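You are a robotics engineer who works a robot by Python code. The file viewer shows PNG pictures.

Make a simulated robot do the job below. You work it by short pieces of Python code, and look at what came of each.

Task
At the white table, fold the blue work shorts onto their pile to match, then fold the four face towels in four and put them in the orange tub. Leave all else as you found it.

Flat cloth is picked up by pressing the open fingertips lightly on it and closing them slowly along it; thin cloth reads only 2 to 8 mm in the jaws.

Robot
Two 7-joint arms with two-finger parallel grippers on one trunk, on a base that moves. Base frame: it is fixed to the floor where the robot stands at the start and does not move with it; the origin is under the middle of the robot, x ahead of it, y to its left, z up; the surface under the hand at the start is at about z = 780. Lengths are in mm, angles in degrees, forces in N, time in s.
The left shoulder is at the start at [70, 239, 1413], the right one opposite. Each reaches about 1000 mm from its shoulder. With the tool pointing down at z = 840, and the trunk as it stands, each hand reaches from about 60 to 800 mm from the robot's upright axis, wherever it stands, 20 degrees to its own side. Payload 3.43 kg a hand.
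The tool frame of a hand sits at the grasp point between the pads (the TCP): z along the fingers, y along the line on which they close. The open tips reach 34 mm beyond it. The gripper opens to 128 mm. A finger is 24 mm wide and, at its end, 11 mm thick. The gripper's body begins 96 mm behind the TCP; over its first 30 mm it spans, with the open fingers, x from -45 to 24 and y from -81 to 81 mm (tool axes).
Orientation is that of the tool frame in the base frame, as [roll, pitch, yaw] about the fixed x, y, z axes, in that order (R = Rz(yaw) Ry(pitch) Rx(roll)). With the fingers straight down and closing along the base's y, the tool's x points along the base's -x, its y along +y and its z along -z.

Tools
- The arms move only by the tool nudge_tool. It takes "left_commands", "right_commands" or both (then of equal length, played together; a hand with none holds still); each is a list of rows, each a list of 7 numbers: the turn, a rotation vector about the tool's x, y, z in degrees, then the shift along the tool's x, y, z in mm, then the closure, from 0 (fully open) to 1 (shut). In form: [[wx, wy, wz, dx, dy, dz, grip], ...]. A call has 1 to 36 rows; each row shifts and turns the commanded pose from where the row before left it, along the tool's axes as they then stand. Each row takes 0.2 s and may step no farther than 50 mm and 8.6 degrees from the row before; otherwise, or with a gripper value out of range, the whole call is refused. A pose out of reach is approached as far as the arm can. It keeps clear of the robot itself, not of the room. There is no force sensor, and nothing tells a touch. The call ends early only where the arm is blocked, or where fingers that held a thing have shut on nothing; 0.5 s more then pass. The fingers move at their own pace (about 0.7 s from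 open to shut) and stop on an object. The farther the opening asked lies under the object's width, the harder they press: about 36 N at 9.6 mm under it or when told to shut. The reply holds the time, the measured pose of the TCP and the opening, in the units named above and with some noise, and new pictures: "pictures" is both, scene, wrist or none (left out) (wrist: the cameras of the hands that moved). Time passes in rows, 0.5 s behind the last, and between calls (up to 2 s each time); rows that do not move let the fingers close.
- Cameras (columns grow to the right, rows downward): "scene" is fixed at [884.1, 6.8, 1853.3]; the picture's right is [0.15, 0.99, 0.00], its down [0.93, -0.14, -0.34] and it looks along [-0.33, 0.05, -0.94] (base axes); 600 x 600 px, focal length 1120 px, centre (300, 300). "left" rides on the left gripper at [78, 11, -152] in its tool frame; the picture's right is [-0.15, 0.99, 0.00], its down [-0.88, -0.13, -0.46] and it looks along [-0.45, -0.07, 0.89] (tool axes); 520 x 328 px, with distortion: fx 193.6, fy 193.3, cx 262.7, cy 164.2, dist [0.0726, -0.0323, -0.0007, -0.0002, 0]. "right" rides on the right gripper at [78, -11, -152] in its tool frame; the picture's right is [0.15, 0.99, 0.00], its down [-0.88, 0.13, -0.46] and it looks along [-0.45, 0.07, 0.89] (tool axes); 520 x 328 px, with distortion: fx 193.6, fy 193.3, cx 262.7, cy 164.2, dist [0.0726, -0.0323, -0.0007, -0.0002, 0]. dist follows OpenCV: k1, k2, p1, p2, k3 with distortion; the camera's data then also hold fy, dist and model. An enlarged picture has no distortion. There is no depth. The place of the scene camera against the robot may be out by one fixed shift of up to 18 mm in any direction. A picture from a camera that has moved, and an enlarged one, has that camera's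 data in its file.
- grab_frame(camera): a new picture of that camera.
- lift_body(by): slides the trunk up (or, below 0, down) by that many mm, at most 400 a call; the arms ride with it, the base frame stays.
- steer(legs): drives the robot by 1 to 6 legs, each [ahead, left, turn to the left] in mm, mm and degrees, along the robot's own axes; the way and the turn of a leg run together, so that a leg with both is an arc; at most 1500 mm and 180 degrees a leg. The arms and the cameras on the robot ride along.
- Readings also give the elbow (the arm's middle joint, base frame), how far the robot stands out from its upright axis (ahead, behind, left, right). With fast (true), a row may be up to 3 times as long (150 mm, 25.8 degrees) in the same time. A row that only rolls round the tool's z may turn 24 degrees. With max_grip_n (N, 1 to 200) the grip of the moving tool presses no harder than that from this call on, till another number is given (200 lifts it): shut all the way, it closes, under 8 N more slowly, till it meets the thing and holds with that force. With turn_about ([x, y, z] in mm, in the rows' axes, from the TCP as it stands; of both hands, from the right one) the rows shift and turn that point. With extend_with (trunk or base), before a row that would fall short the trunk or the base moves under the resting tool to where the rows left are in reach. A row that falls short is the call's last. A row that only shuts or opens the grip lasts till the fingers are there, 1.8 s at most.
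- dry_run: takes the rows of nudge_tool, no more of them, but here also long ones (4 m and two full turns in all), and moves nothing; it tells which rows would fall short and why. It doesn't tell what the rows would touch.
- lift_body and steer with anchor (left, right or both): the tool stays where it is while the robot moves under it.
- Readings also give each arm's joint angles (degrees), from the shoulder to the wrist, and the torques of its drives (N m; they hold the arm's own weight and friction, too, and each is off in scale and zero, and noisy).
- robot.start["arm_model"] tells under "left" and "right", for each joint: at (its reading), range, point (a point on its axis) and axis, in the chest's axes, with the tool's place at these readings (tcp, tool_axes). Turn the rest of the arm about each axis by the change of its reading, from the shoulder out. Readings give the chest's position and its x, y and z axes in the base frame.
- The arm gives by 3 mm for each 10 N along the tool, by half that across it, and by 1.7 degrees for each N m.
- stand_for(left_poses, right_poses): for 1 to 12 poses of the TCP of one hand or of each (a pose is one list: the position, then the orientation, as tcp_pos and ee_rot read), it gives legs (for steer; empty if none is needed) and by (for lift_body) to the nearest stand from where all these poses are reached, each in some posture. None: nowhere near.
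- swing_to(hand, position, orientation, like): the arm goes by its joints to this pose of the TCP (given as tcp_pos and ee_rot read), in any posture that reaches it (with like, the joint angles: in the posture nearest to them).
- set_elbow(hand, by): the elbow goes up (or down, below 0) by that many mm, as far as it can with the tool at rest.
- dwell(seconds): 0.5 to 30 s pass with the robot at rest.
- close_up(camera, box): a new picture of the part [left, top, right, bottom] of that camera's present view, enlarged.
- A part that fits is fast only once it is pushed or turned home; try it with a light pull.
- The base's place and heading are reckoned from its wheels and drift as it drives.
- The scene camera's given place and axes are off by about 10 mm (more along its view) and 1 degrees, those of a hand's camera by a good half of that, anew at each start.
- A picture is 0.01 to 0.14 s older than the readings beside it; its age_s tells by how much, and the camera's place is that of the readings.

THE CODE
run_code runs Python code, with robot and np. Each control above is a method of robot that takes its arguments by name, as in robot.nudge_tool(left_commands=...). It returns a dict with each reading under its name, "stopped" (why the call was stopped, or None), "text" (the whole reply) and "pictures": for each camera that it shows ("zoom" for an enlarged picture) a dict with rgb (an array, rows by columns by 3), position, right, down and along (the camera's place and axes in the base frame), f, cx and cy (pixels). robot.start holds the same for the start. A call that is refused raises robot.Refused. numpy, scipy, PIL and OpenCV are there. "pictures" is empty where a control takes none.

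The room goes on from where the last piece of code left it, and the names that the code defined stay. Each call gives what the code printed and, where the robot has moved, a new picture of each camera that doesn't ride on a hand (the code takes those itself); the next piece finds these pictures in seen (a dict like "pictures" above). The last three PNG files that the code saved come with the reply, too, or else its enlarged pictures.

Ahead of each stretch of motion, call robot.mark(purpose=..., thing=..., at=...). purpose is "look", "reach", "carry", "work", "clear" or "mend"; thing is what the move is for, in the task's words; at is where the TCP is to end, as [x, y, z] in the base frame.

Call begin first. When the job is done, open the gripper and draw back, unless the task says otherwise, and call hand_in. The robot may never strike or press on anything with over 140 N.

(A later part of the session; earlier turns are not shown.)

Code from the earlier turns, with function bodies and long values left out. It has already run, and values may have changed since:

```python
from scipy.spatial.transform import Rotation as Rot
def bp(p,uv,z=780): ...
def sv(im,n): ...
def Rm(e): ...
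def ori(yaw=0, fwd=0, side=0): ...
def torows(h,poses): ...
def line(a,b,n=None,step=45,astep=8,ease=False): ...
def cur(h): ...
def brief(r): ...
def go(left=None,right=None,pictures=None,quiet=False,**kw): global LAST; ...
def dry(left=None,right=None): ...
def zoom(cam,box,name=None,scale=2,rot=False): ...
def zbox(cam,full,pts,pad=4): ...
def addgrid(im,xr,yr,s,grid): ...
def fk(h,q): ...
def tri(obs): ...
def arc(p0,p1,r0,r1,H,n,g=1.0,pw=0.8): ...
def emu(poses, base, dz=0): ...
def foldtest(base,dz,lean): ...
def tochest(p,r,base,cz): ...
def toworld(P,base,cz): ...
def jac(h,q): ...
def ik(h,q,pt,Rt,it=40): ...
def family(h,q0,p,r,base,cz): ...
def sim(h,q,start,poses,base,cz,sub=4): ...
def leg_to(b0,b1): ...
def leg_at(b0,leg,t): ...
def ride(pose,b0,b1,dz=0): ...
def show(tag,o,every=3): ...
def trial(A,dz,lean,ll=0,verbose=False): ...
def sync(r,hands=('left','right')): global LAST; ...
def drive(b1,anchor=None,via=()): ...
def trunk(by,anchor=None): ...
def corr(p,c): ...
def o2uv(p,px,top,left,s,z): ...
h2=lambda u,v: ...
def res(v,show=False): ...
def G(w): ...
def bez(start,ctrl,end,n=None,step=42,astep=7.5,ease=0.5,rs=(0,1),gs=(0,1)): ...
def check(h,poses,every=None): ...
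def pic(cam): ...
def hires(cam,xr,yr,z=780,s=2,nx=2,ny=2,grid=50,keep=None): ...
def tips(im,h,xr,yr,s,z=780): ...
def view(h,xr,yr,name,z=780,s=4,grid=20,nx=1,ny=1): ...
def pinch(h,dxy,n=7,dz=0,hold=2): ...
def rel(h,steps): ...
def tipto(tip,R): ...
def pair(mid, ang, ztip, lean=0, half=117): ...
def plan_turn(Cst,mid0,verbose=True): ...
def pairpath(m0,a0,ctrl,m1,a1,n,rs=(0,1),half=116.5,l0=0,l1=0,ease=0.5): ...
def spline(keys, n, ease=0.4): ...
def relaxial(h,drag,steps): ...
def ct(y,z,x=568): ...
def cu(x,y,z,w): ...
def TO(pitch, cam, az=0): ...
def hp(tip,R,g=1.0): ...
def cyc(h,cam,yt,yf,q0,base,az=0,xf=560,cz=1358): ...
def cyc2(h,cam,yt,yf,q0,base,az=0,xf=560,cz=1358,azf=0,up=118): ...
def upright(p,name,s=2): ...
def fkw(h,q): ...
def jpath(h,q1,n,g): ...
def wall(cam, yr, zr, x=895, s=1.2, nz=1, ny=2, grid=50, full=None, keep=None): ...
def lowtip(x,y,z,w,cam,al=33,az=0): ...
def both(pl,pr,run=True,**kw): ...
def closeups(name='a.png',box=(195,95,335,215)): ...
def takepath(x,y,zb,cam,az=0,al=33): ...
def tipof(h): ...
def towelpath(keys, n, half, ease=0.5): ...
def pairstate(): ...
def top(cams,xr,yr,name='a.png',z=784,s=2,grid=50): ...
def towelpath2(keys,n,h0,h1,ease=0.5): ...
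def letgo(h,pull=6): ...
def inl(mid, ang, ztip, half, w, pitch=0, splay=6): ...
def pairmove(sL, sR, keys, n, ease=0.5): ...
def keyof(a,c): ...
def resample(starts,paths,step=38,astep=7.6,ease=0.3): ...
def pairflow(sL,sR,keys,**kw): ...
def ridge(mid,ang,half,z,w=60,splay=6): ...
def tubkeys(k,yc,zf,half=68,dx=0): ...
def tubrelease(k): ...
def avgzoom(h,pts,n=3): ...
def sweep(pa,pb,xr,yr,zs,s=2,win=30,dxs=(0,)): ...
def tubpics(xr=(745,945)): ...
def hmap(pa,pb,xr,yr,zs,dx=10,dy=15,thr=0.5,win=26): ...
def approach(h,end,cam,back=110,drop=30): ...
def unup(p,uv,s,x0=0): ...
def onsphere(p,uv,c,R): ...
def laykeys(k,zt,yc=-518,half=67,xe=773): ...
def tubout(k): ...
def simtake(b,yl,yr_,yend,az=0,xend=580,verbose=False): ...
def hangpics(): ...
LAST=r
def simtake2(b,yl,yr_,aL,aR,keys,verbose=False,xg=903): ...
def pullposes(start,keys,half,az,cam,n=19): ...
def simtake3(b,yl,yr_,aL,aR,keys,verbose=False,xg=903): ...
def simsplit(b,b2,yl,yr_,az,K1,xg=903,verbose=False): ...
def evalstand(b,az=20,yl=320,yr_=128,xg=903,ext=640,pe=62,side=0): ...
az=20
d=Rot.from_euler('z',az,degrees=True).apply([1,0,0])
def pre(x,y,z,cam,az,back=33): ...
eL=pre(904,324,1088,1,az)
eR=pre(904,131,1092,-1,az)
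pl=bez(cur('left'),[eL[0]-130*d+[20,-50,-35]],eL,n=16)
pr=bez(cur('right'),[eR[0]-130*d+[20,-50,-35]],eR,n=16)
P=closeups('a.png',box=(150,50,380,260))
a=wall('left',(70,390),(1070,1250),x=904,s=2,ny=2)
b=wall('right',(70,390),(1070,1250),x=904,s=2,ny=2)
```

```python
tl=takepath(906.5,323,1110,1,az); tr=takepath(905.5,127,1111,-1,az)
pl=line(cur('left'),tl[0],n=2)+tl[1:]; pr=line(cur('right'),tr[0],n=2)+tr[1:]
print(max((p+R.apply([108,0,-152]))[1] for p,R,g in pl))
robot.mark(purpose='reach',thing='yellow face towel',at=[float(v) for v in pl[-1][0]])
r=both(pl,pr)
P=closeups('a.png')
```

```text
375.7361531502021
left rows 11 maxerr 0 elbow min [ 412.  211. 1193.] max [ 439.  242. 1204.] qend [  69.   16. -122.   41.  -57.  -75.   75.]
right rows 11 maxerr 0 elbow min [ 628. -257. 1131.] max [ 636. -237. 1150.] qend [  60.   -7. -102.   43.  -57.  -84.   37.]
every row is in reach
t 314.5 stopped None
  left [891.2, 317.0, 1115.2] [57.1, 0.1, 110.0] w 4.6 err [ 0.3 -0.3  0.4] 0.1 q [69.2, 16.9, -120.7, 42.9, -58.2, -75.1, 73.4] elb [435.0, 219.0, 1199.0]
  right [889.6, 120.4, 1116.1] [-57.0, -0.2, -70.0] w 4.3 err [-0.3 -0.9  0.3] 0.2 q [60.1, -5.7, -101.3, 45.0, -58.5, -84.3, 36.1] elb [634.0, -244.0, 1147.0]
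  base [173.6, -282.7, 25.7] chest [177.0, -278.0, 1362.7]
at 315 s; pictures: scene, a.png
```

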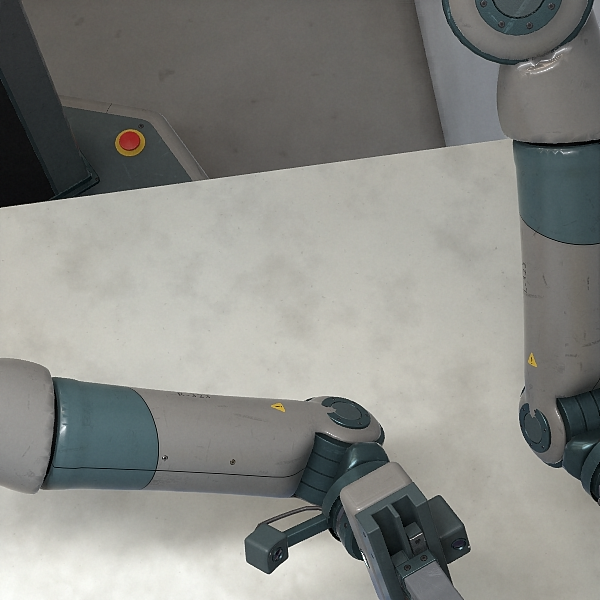

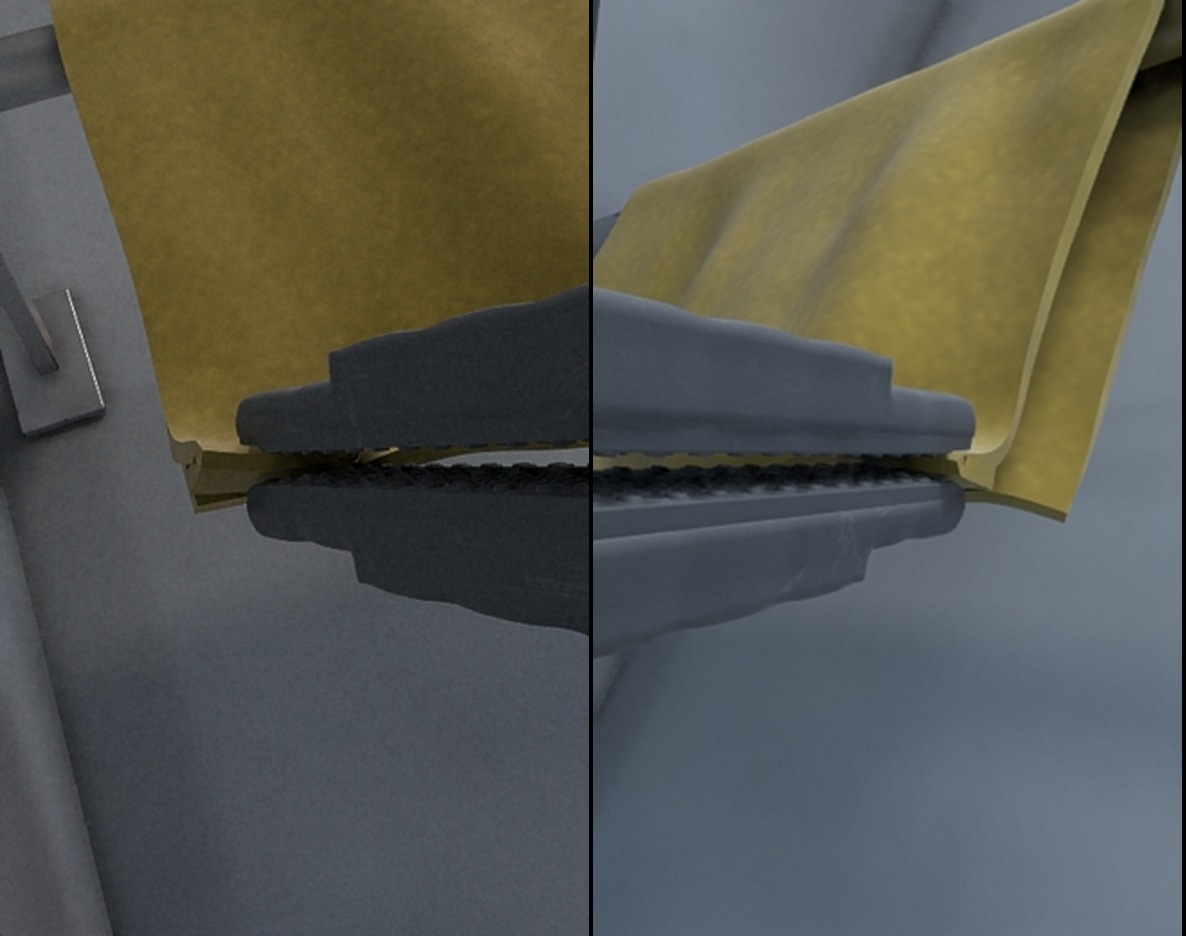

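```python
k0,half=pairstate(); print(k0.round(1),half)
x0,y0=k0[:2]; e=np.array([742.,0.]); dd=e-[x0,y0]
K=[k0,[x0+dd[0]*0.36,y0+dd[1]*0.22,1158,114,5,17,-1],[x0+dd[0]*0.70,y0+dd[1]*0.62,1203,94,15,10,0],[e[0],e[1],1250,70,25,1,0]]
pl,pr=towelpath(K,13,half)
o=check('left',pl); o2=check('right',pr); ey=max(x[2][3][1] for x in o); print(ey,min(x[0][5] for x in o2),min(x[0][1] for x in o2))
b0=LAST['robot x, y, heading']; print(ride((np.array([*e,1250]),Rot.identity(),1),b0,(45,-175,0))[0])
if ey<335 and 'every row' in dry(pl,pr)['text']:
    robot.mark(purpose='carry',thing='yellow face towel',at=[713,-14,1262])
    r=go(pl,pr)
    sv(np.hstack([upright(pic('left'),None,1.5),upright(pic('right'),None,1.5)]),'b.png')
```

```text
[ 9.1720e+02  2.2910e+02  1.1338e+03  1.2300e+02 -3.0000e-01  2.0300e+01
 -1.0000e+00] 98.00127550190352
left rows 13 maxerr 0 elbow min [ 353.  238. 1210.] max [ 423.  327. 1392.] qend [  95.   31. -100.  139.   20. -104.   15.]
right rows 13 maxerr 0 elbow min [ 644. -457. 1146.] max [ 751. -259. 1245.] qend [  71.   27.  -74.  139.    9. -112.  -11.]
326.6932317054564 -112.30992081915838 -3.295417759466537
[ 679.76760213 -166.75734975 1250.        ]
every row is in reach
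t 318.6 stopped None
  left [671.5, 74.8, 1262.6] [109.8, -0.3, 115.8] w 4.6 err [-0.4 -0.   1. ] 0.4 q [97.1, 30.4, -101.6, 139.6, 21.2, -104.2, 15.8] elb [395.0, 300.0, 1403.0]
  right [753.8, -103.7, 1262.2] [-109.8, -0.2, -63.9] w 4.1 err [-0.9 -0.9  0.6] 0.3 q [73.4, 27.8, -75.5, 139.2, 10.5, -112.2, -9.3] elb [755.0, -458.0, 1258.0]
  base [173.6, -282.7, 25.7] chest [176.3, -279.7, 1361.8]
at 319 s; pictures: scene, b.png
```

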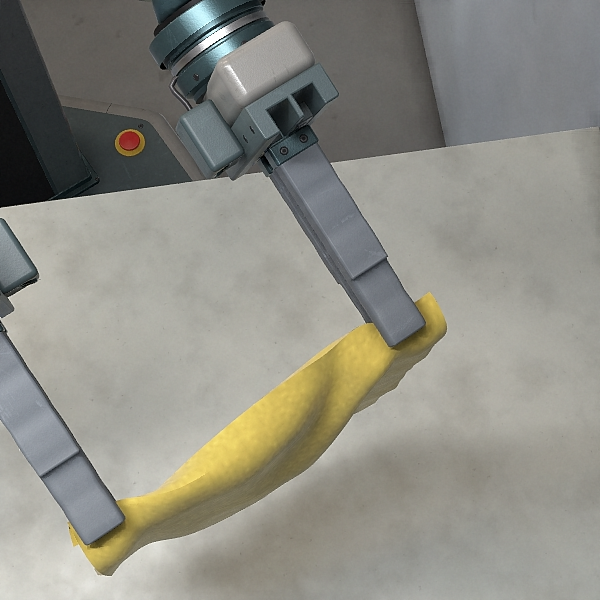

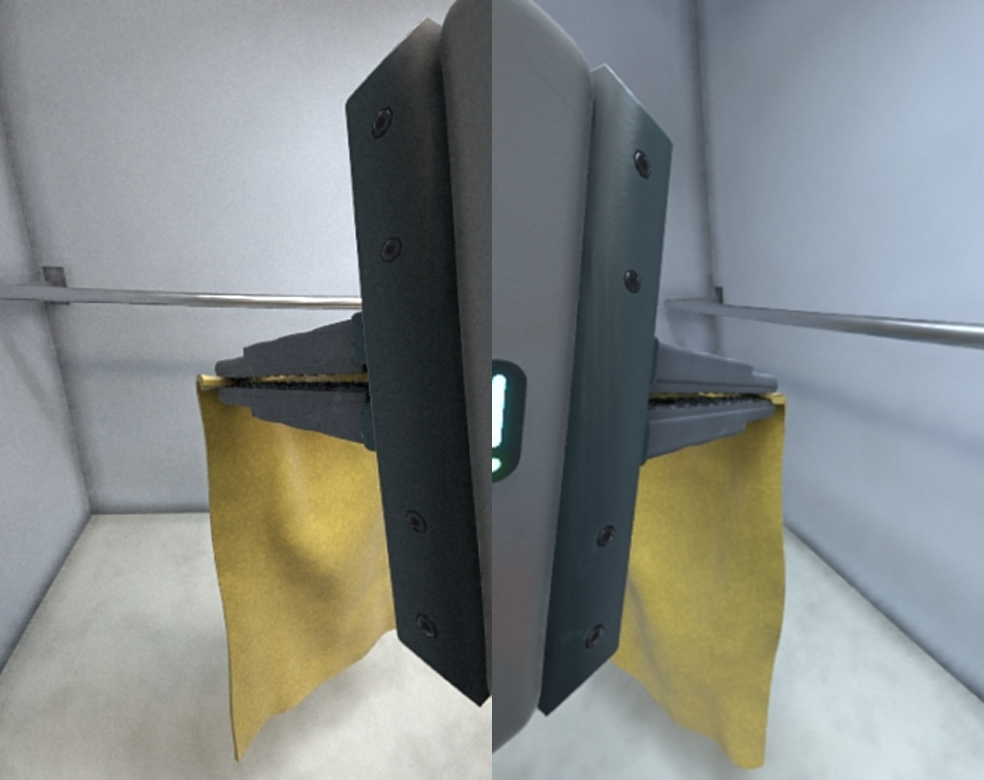

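```python
robot.mark(purpose='carry',thing='yellow face towel',at=[652,-167,1262])
drive((50,-175,0))
k0,half=pairstate(); print(k0.round(1),half); yf=-168
def laypath(dz,yf=-168):
    return towelpath([k0,[620,yf,1240,48,0,0,dz],[562,yf,1200,28,0,0,dz],[542,yf,1138,18,0,0,dz],[565,yf,1101,16,0,0,dz],[645,yf,1024,16,0,0,dz],[728,yf,947,18,0,0,dz]],26,half+2)
pl,pr=laypath(0)
for h,P_ in(('left',pl),('right',pr)):
    o=check(h,P_); print([int(x[0][5]) for x in o]); print([int(x[0][3]) for x in o])
print(dry(pl,pr)['text'])
Z={h:pic(h) for h in('left','right')}; S=pic('scene')
sv(np.hstack([upright(Z['left'],None,2),upright(Z['right'],None,2)]),'b.png')
```

```text
t 321.5 stopped None
  left [652.9, -69.3, 1261.7] [109.8, 0.0, 90.5] w 4.6 err [0. 0. 0.] 0.0 q [96.9, 30.2, -101.6, 139.5, 21.1, -104.4, 16.1] elb [501.0, 253.0, 1402.0]
  right [650.2, -265.0, 1261.5] [-110.0, 0.0, -89.7] w 4.1 err [0. 0. 0.] 0.0 q [73.3, 27.6, -75.3, 139.1, 10.7, -112.5, -9.1] elb [498.0, -584.0, 1257.0]
  base [51.9, -175.6, -0.1] chest [53.3, -175.1, 1361.7]
[ 6.835e+02 -1.669e+02  1.250e+03  7.020e+01 -8.000e-01  1.300e+00
  3.000e-01] 97.91551943008594
left rows 26 maxerr 0 elbow min [ 495.  234. 1273.] max [ 504.  270. 1436.] qend [ 77.  28. -96.  97.  59. -74. -15.]
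[-104, -104, -103, -102, -102, -101, -100, -99, -98, -96, -95, -94, -93, -91, -90, -88, -86, -85, -83, -82, -80, -78, -77, -76, -75, -74]
[140, 141, 141, 141, 141, 140, 139, 138, 137, 136, 135, 134, 131, 129, 126, 123, 120, 117, 113, 111, 108, 105, 103, 100, 99, 97]
right rows 26 maxerr 0 elbow min [ 488. -598. 1208.] max [ 516. -571. 1353.] qend [ 66.  25. -81.  96.  52. -85. -21.]
[-114, -114, -114, -114, -114, -114, -114, -114, -113, -112, -111, -110, -108, -106, -104, -102, -100, -98, -96, -94, -92, -90, -88, -87, -85, -84]
[140, 140, 140, 140, 139, 139, 138, 137, 136, 135, 134, 133, 130, 128, 125, 122, 119, 116, 112, 110, 107, 104, 102, 99, 98, 96]
every row is in reach
every row is in reach
at 322 s; pictures: scene, b.png
```

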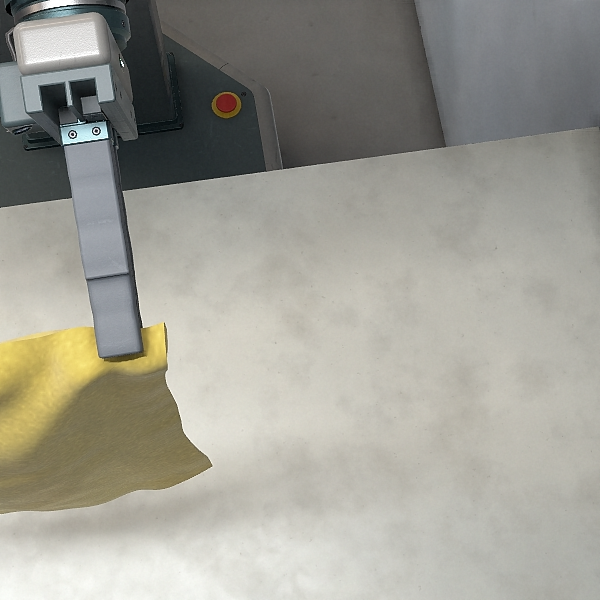

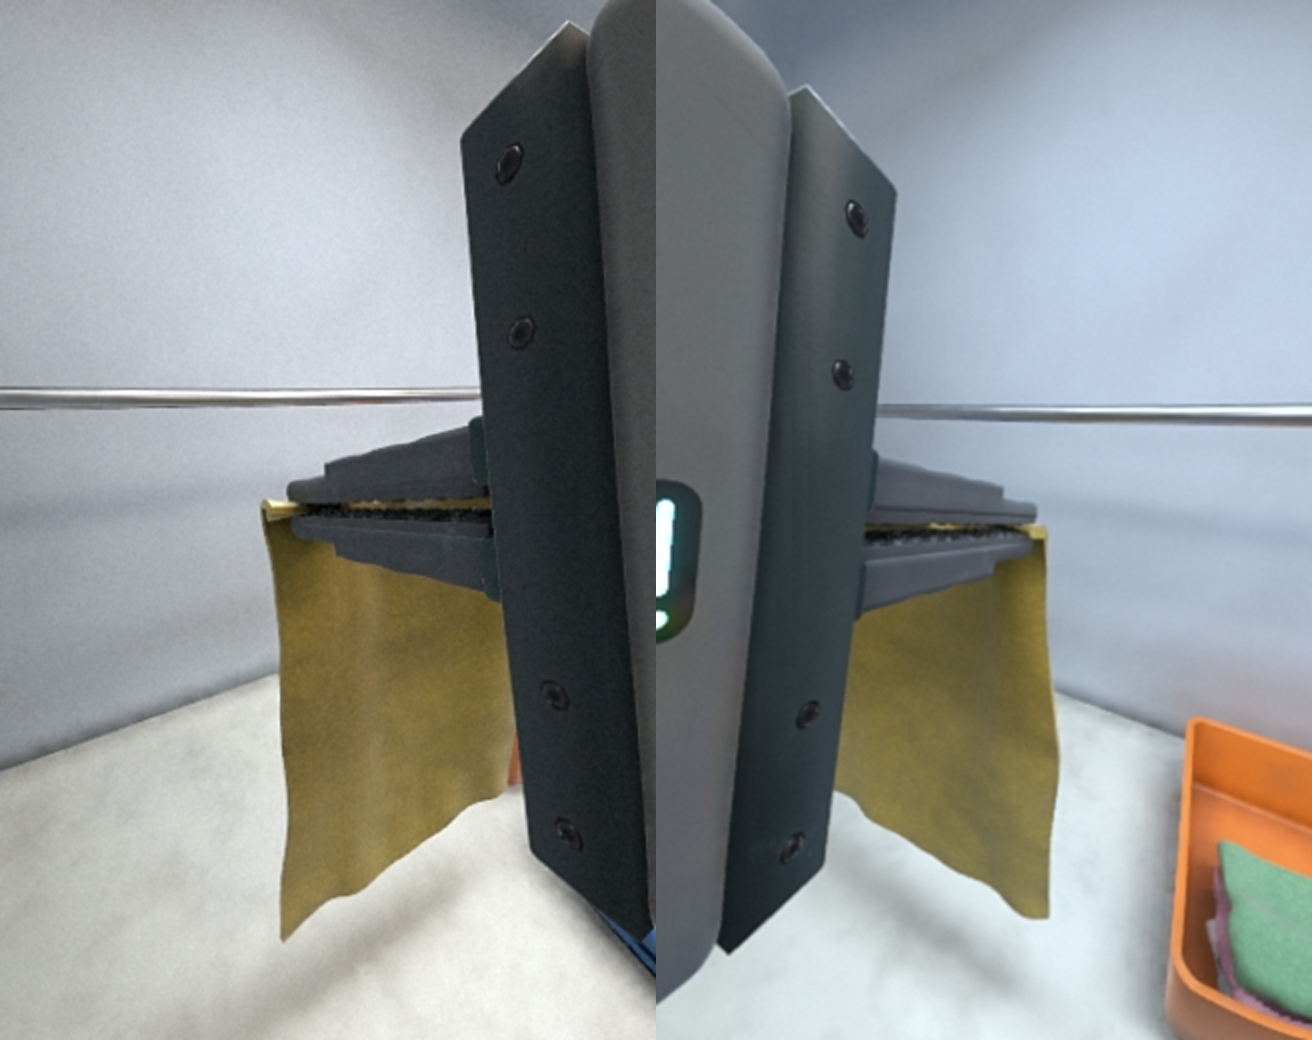

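```python
X1,e=tri([(Z['left'],unup(Z['left'],(284,940),2)),(S,(212,465))]); print(X1.round(),e)
X2,e=tri([(Z['left'],unup(Z['left'],(503,792),2)),(Z['right'],unup(Z['right'],(1048,917),2,656))]); print(X2.round(),e)
print(tipof('left').round(),tipof('right').round())
for z in(900,915,930): print(bp(Z['left'],unup(Z['left'],(284,940),2),z).round(),bp(Z['right'],unup(Z['right'],(1048,917),2,656),z).round())
```

```text
[674. -41. 899.] [5.5, 5.5]
[ 683. -286.  910.] [10.9, 10.9]
[ 685.  -69. 1250.] [ 682. -265. 1250.]
[673. -46. 900.] [ 699. -285.  900.]
[668. -44. 915.] [ 692. -287.  915.]
[662. -42. 930.] [ 686. -289.  930.]
at 322 s; pictures: none, as the robot has not moved
```

```python
k0,half=pairstate(); yf=-168
pl,pr=towelpath([k0,[630,yf,1235,47,0,0,0],[585,yf,1195,28,0,0,0],[570,yf,1140,18,0,0,0],[593,yf,1103,16,0,0,0],[673,yf,1026,16,0,0,0],[756,yf,949,18,0,0,0]],26,half+1.5)
robot.mark(purpose='work',thing='yellow face towel (first fold)',at=[745,yf,981])
r=both(pl,pr)
top(('left','right'),(510,830),(-340,0),'a.png')
```

```text
left rows 26 maxerr 0 elbow min [ 494.  222. 1276.] max [ 510.  270. 1432.] qend [ 78.  26. -96.  91.  61. -73. -19.]
right rows 26 maxerr 0 elbow min [ 491. -592. 1204.] max [ 515. -557. 1334.] qend [ 66.  23. -78.  90.  52. -84. -25.]
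every row is in reach
t 328.2 stopped None
  left [745.6, -68.4, 982.0] [162.1, 0.2, 89.9] w 4.6 err [0.1 0.2 0.7] 0.2 q [78.3, 25.8, -95.8, 91.1, 61.6, -72.6, -19.0] elb [507.0, 222.0, 1278.0]
  right [745.3, -267.1, 981.3] [-162.2, 0.0, -89.9] w 4.1 err [-0.2  0.3 -0. ] 0.2 q [73.7, 24.5, -88.8, 90.4, 58.1, -77.7, -20.9] elb [505.0, -562.0, 1249.0]
  base [51.9, -175.6, -0.1] chest [54.0, -175.0, 1361.9]
at 328 s; pictures: scene, a.png
```

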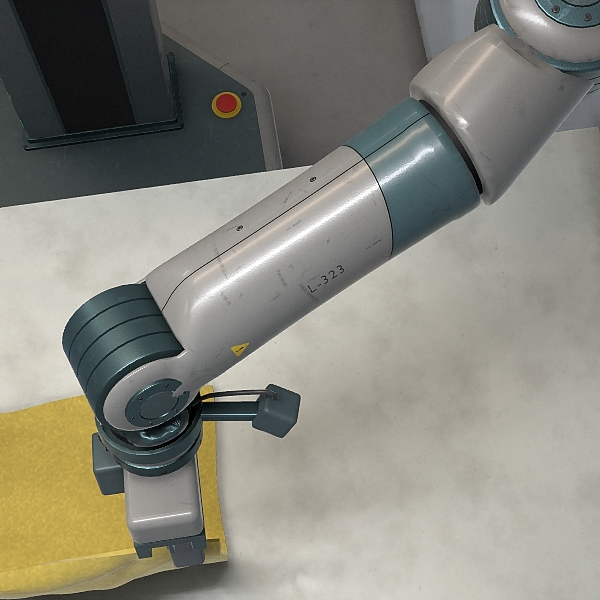

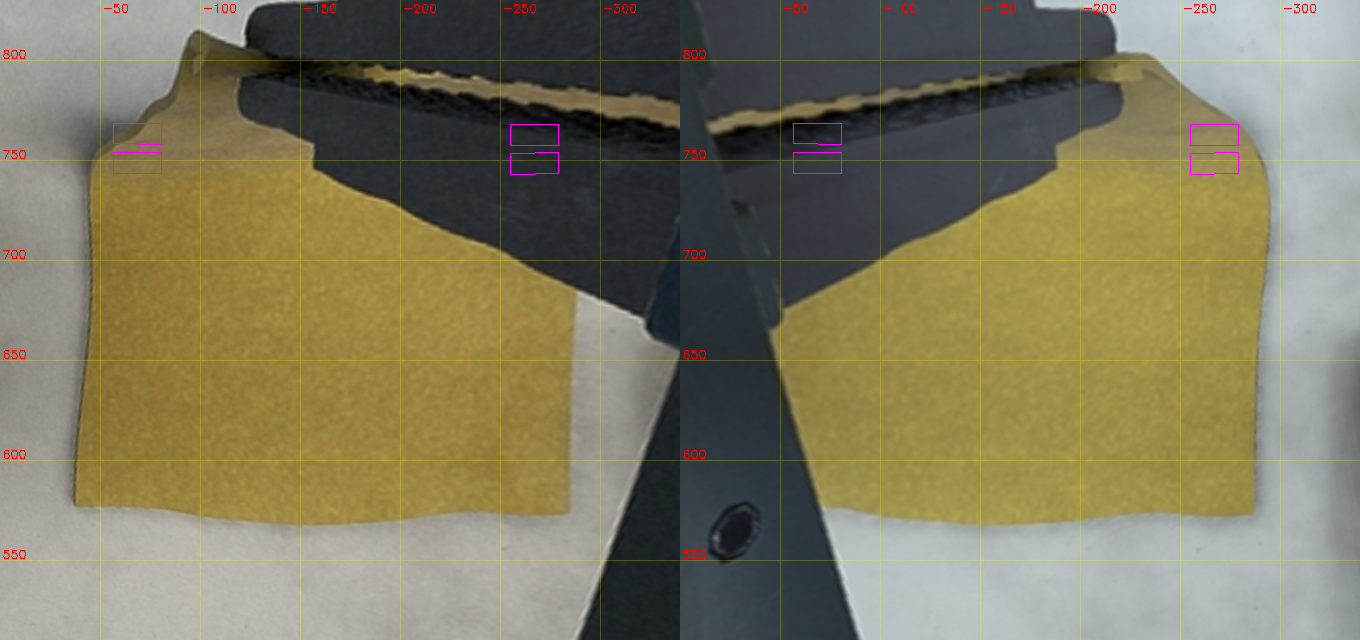

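```python
k0,half=pairstate()
pl,pr=towelpath2([k0,[707,-167.5,927,27,-0.3,0.3,0],[649,-167,867,40,-0.6,0.6,0],[602,-166.5,803,50,-0.9,0.9,0]],13,half,103)
robot.mark(purpose='work',thing='yellow face towel (first fold)',at=[576,-166,825])
r=both(pl,pr)
top(('left','right'),(530,790),(-340,0),'a.png',z=786)
P=closeups('b.png')
```

```text
left rows 13 maxerr 0 elbow min [ 419.  230. 1113.] max [ 506.  258. 1273.] qend [  52.   29. -112.  112.   -9.  -84.   21.]
right rows 13 maxerr 0 elbow min [ 405. -598. 1091.] max [ 502. -569. 1244.] qend [  48.   28. -107.  111.  -10.  -85.   16.]
every row is in reach
t 331.6 stopped None
  left [576.1, -64.0, 826.3] [130.2, 0.2, 89.7] w 4.6 err [-1.5 -0.5  1.4] 0.4 q [52.2, 29.2, -111.9, 112.0, -8.6, -83.5, 20.0] elb [416.0, 247.0, 1114.0]
  right [572.5, -268.0, 825.6] [-130.4, 0.2, -89.5] w 4.1 err [-1.8  1.5  0.7] 0.7 q [48.2, 28.1, -106.8, 111.5, -9.5, -84.4, 15.7] elb [404.0, -588.0, 1093.0]
  base [51.9, -175.6, -0.1] chest [51.9, -175.2, 1361.6]
at 332 s; pictures: scene, a.png, b.png
```

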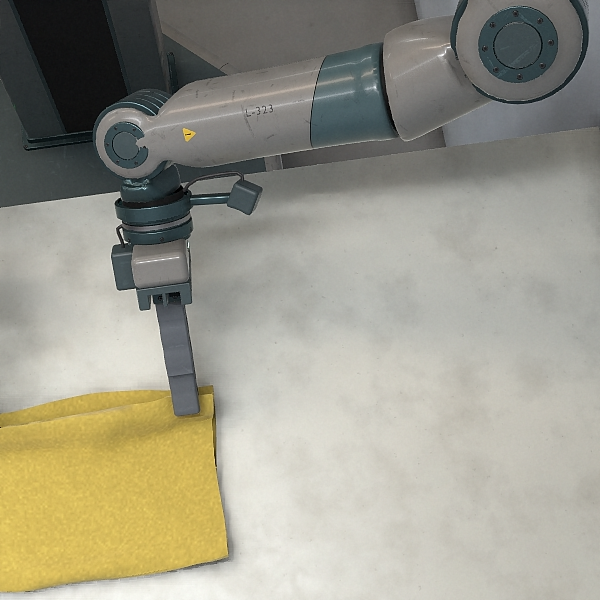

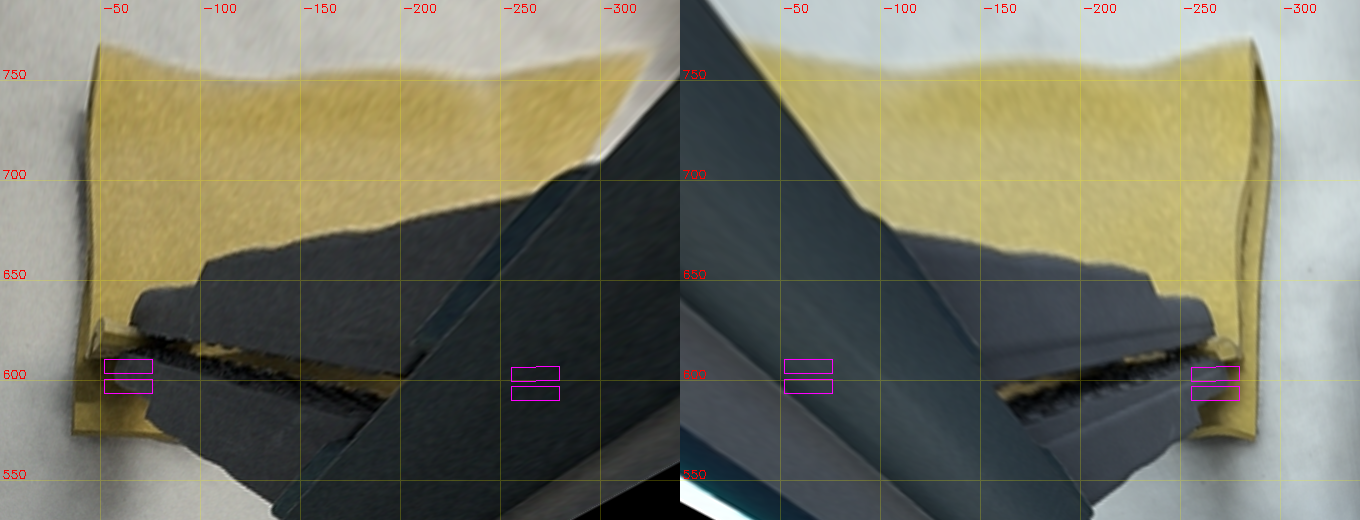

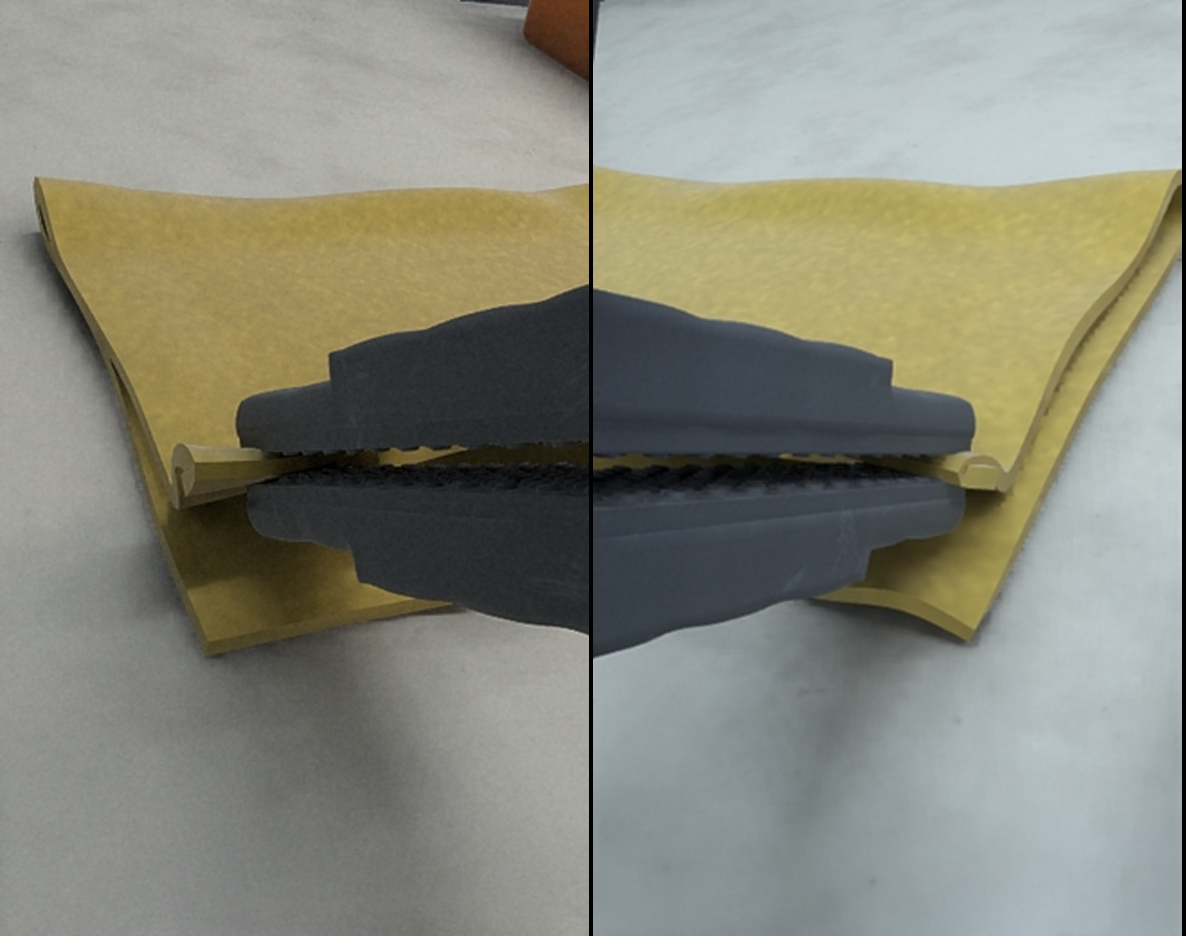

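```python
pl=letgo('left',8); pr=letgo('right',8); k=keyof(pl[-1],pr[-1])
a,c=pairflow(pl[-1],pr[-1],[k,[605,-172,868,-25,90,50,33,1],[644,-170,872,-60,78,60,13,4],[661,-168,830,-91,68,60,0,6]])
robot.mark(purpose='reach',thing='yellow face towel (second fold)',at=[661,-168,864])
r=both(pl+a,pr+c)
top(('left','right'),(530,790),(-340,0),'a.png',z=786,s=2.5,grid=20)
```

```text
left rows 22 maxerr 0 elbow min [ 411.   31. 1108.] max [ 545.  281. 1346.] qend [  79.   -1. -123.   49.  109.  -63. -134.]
right rows 22 maxerr 0 elbow min [ 375. -593. 1017.] max [ 421. -437. 1094.] qend [  34.    6.  -54.   95.   27. -106.   58.]
every row is in reach
t 336.7 stopped None
  left [732.3, -170.1, 864.6] [-179.8, 6.3, -1.0] w 58.9 err [-0.2 -0.9  0.8] 0.4 q [78.2, -0.5, -118.2, 48.1, 105.0, -65.6, -134.2] elb [533.0, 33.0, 1259.0]
  right [588.6, -167.1, 864.6] [179.9, 5.9, 179.0] w 58.6 err [-0.9 -0.3  0.8] 0.1 q [45.2, 12.4, -69.8, 95.0, 40.8, -97.3, 71.0] elb [427.0, -476.0, 1070.0]
  base [51.9, -175.6, -0.1] chest [53.7, -175.7, 1361.2]
at 337 s; pictures: scene, a.png
```

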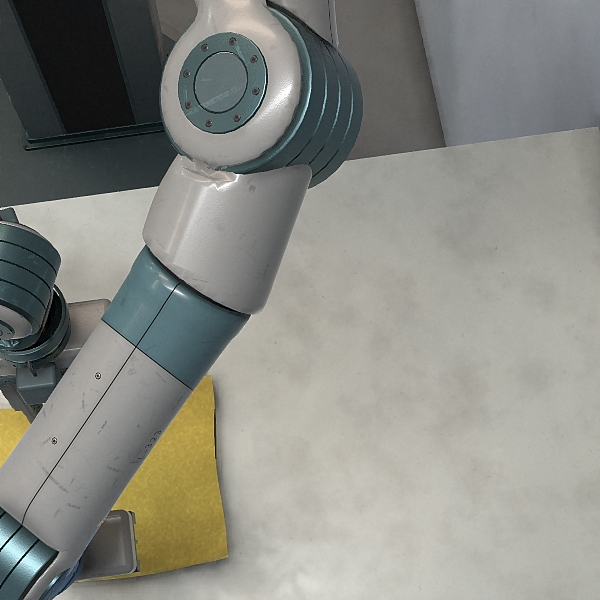

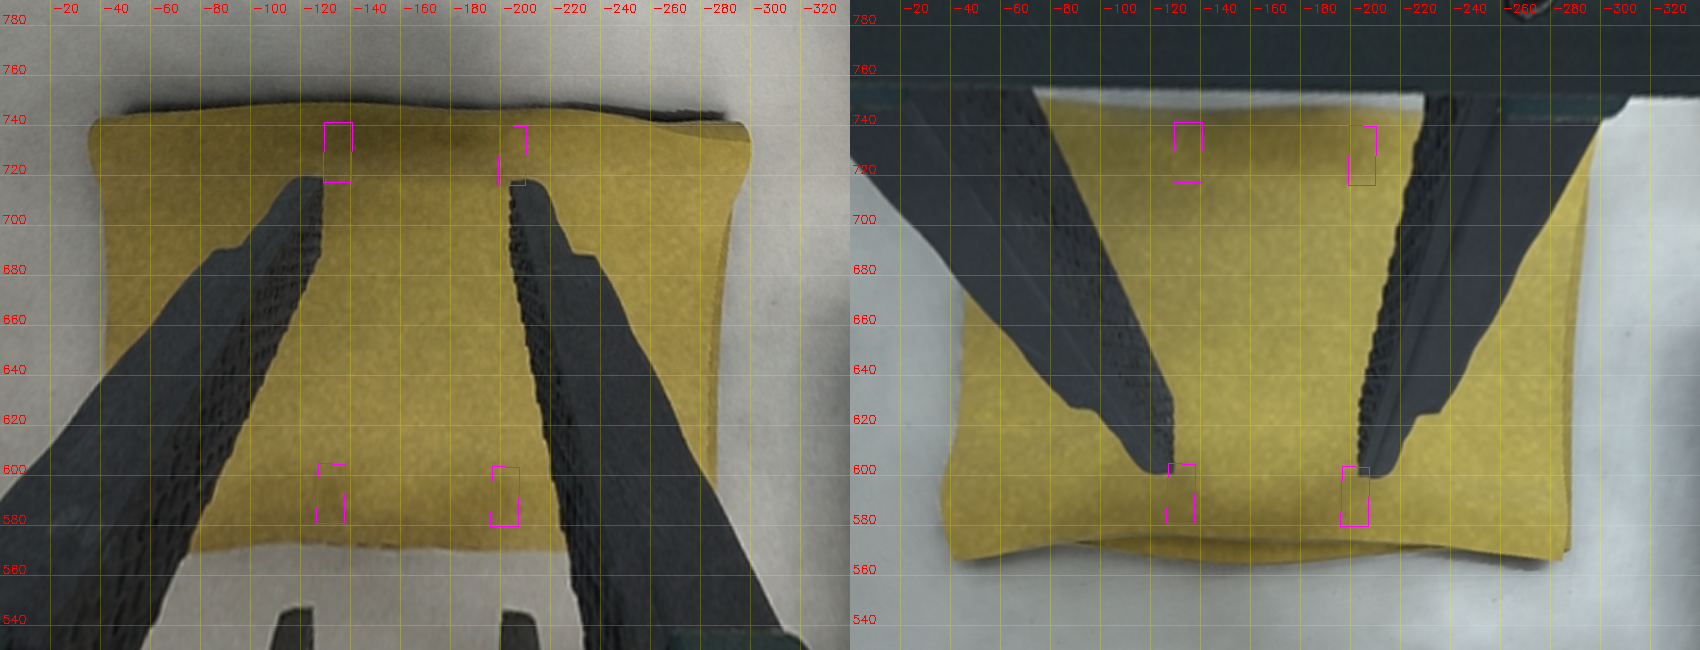

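```python
pl,pr=ridge((660,-170),-91.5,67,783.5)
robot.mark(purpose='work',thing='yellow face towel (second fold)',at=[660,-170,817])
r=both(pl,pr)
P=closeups('b.png',box=(150,60,380,260))
```

```text
left rows 15 maxerr 0 elbow min [ 523.   13. 1220.] max [ 533.   30. 1248.] qend [  73.   -3. -119.   41.  104.  -63. -138.]
right rows 15 maxerr 0 elbow min [ 414. -476. 1055.] max [ 424. -473. 1065.] qend [ 42.  12. -72.  90.  38. -91.  70.]
every row is in reach
t 350.6 stopped None
  left [730.8, -172.5, 820.7] [-179.9, 6.1, -1.3] w 10.3 err [ 0.3 -0.7  3.4] 0.2 q [73.0, -3.9, -119.0, 38.9, 105.4, -64.0, -139.3] elb [519.0, 8.0, 1223.0]
  right [588.7, -166.7, 821.2] [179.9, 6.0, 178.5] w 11.6 err [-0.8  1.5  3.9] 0.1 q [42.6, 11.8, -71.0, 89.7, 37.9, -92.0, 69.3] elb [414.0, -471.0, 1056.0]
  base [51.9, -175.6, -0.1] chest [51.7, -175.3, 1362.1]
at 351 s; pictures: scene, b.png
```

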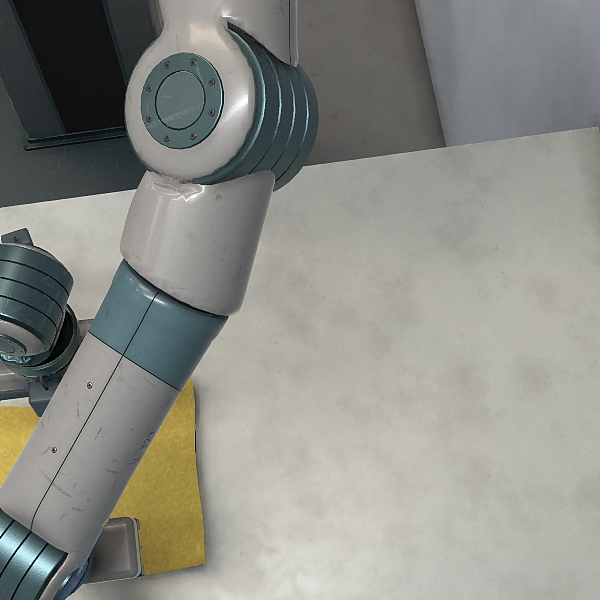

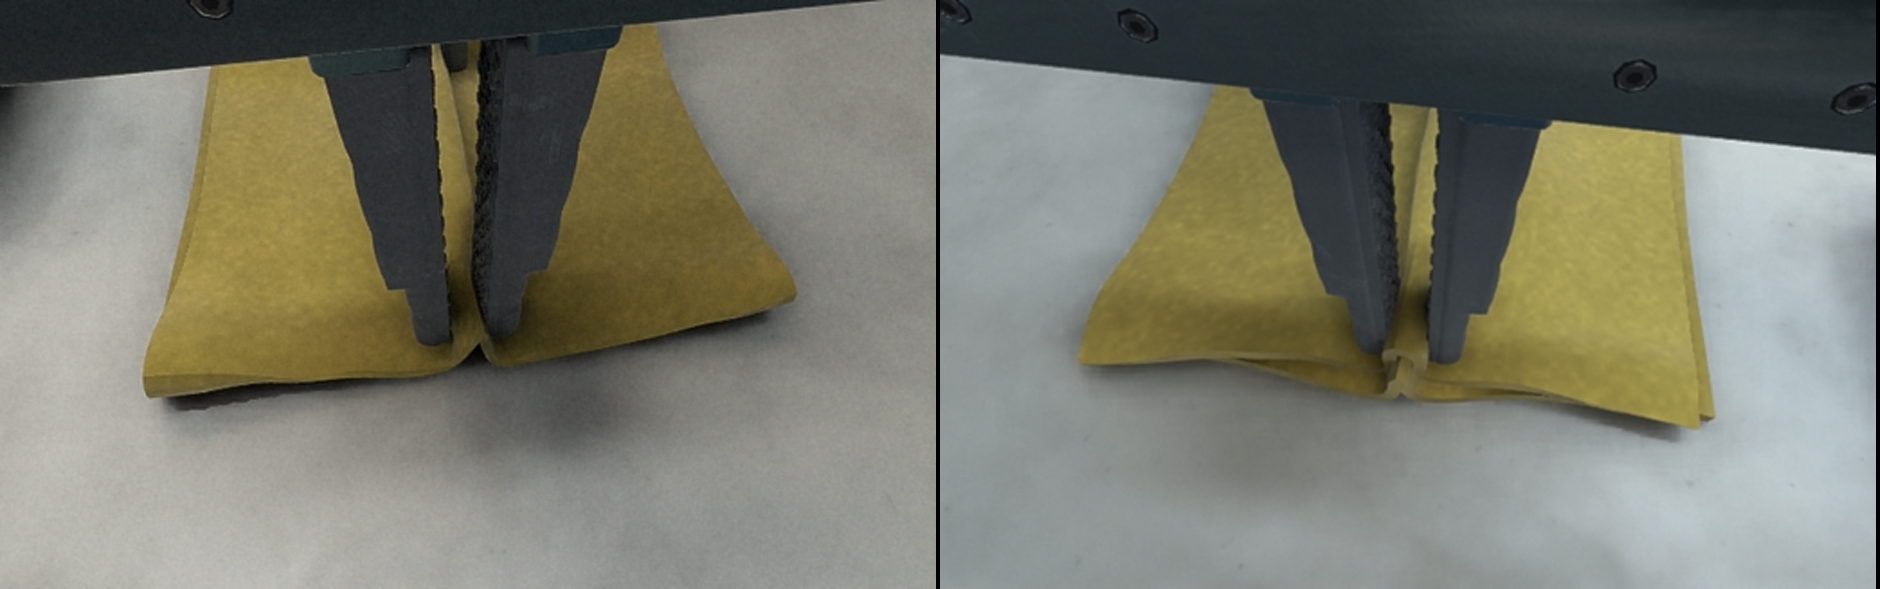

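```python
k=keyof(cur('left'),cur('right')); k[5]=0
pl,pr=pairflow(cur('left'),cur('right'),[k,[660,-170,850,-91,67,0,0,6],[659,-179,910,-75,67,0,2,6],[660,-208,987,-35,67,0,10,6],[665,-236,1025,0,67,0,20,6]])
robot.mark(purpose='carry',thing='yellow face towel',at=[653,-236,1057])
r=both(pl,pr)
if r and not r['stopped'] and min(LAST['left_width'],LAST['right_width'])>7:
    robot.mark(purpose='carry',thing='yellow face towel',at=[713,-440,1057])
    drive((112,-380,0))
P=closeups('a.png',box=(130,40,390,280))
top(('left','right'),(720,980),(-660,-380),'b.png',z=850,s=2.5,grid=20)
```

```text
left rows 16 maxerr 0 elbow min [ 529.   25. 1243.] max [ 548.  161. 1475.] qend [ 108.   13. -128.  110.   71.  -50.   14.]
right rows 16 maxerr 0 elbow min [ 420. -648. 1061.] max [ 476. -475. 1234.] qend [ 68.  37. -75. 117.  57. -88. -16.]
every row is in reach
t 355.2 stopped None
  left [652.4, -165.6, 1057.1] [160.2, 5.7, 88.0] w 8.1 err [-1.  -0.2  0.3] 0.3 q [106.2, 14.0, -124.3, 109.3, 71.5, -52.6, 12.0] elb [527.0, 143.0, 1462.0]
  right [653.3, -306.4, 1057.3] [-160.3, 5.6, -88.0] w 8.9 err [-0.1  0.2  0.5] 0.4 q [69.8, 37.3, -76.7, 116.3, 58.1, -86.9, -15.4] elb [459.0, -648.0, 1244.0]
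  base [51.9, -175.6, -0.1] chest [53.5, -176.0, 1361.6]
t 357.8 stopped None
  left [713.1, -373.6, 1056.4] [160.0, 5.5, 87.8] w 8.1 err [0. 0. 0.] 0.0 q [106.1, 13.9, -124.4, 109.3, 71.0, -52.6, 12.1] elb [588.0, -67.0, 1461.0]
  right [713.6, -514.7, 1057.5] [-160.1, 5.8, -87.9] w 8.9 err [0. 0. 0.] 0.0 q [69.6, 37.4, -76.6, 116.5, 58.0, -86.7, -15.3] elb [520.0, -858.0, 1244.0]
  base [109.2, -385.1, 0.2] chest [114.0, -385.2, 1361.6]
at 358 s; pictures: scene, a.png, b.png
```

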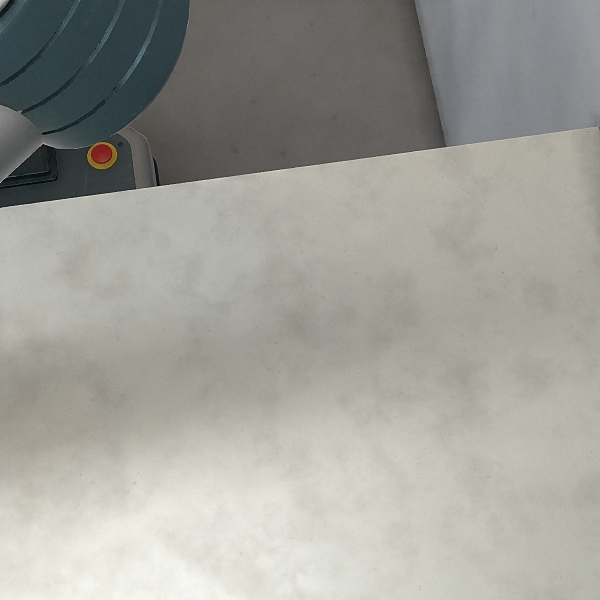

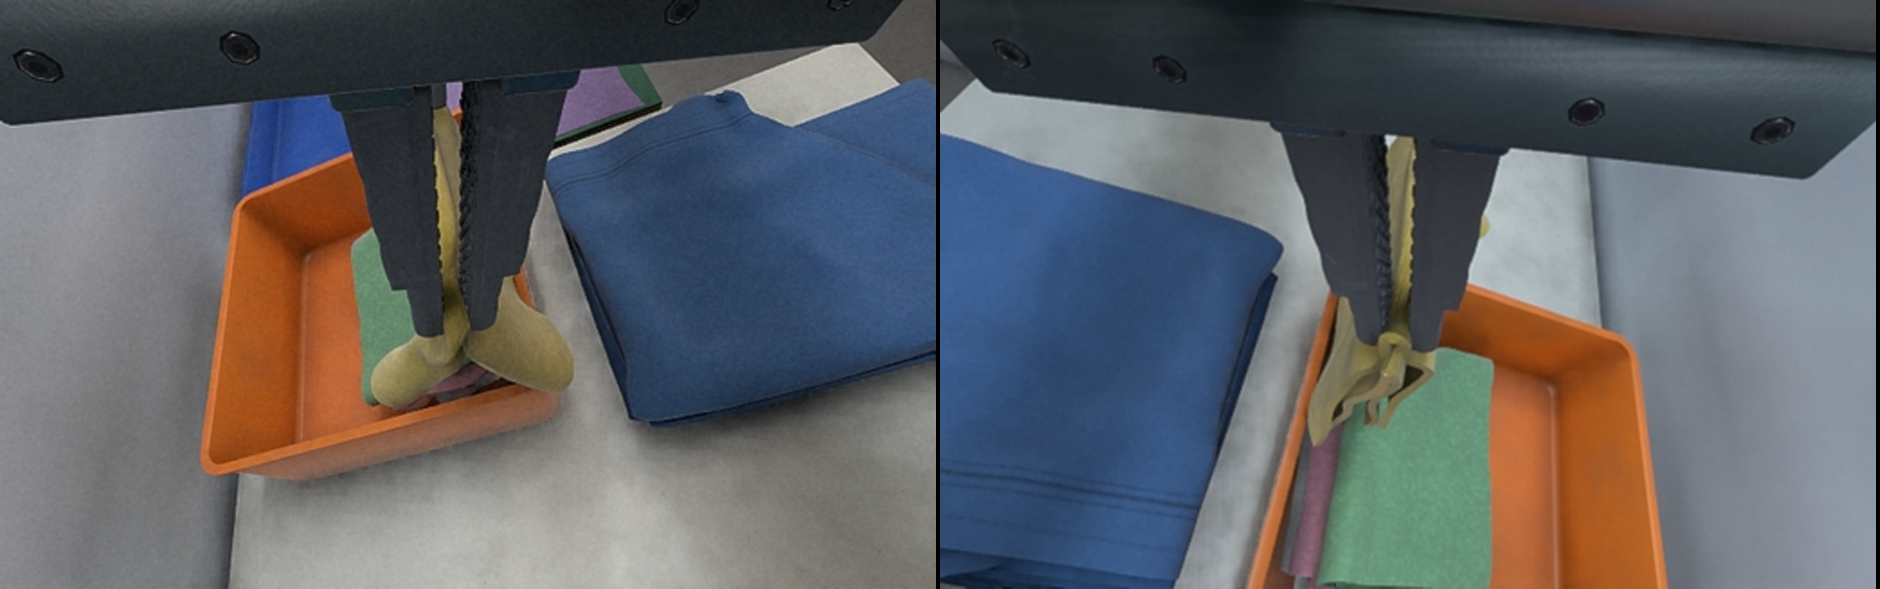

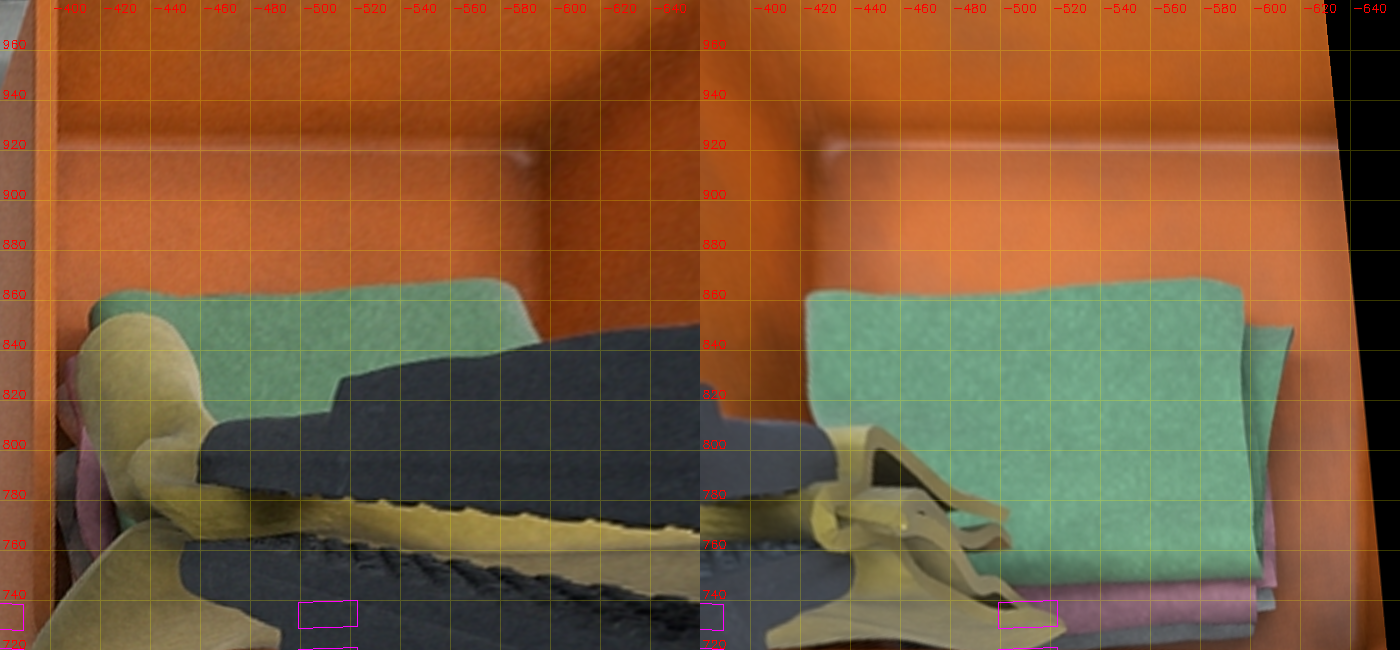

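```python
k=keyof(cur('left'),cur('right')); yc=-514
pl,pr=pairflow(cur('left'),cur('right'),[k,[800,yc+18,1025,0,67,0,28,6],[872,yc+2,1006,0,67,0,36,6],[915,yc,972,0,67,0,41,6]],step=30)
robot.mark(purpose='carry',thing='yellow face towel',at=[893,yc,998])
r=both(pl,pr)
P=closeups('b.png',box=(130,40,390,280))
```

```text
left rows 8 maxerr 0 elbow min [ 591. -169. 1363.] max [ 605.  -83. 1456.] qend [  93.    0. -128.   75.   51.  -45.   13.]
right rows 8 maxerr 0 elbow min [ 499. -883. 1207.] max [ 512. -856. 1246.] qend [ 63.  37. -77.  91.  37. -58. -30.]
every row is in reach
t 360.2 stopped None
  left [892.5, -444.3, 997.7] [139.2, 4.6, 86.0] w 8.1 err [-0.3 -0.9  0.2] 0.4 q [91.6, 1.7, -124.0, 75.9, 49.7, -47.8, 10.6] elb [606.0, -158.0, 1354.0]
  right [893.0, -585.4, 998.0] [-139.3, 4.7, -85.8] w 8.1 err [ 0.2 -0.8  0.5] 0.6 q [63.4, 37.3, -76.4, 91.5, 37.5, -59.0, -30.4] elb [505.0, -857.0, 1206.0]
  base [109.2, -385.1, 0.1] chest [114.9, -386.6, 1360.2]
at 361 s; pictures: scene, b.png
```

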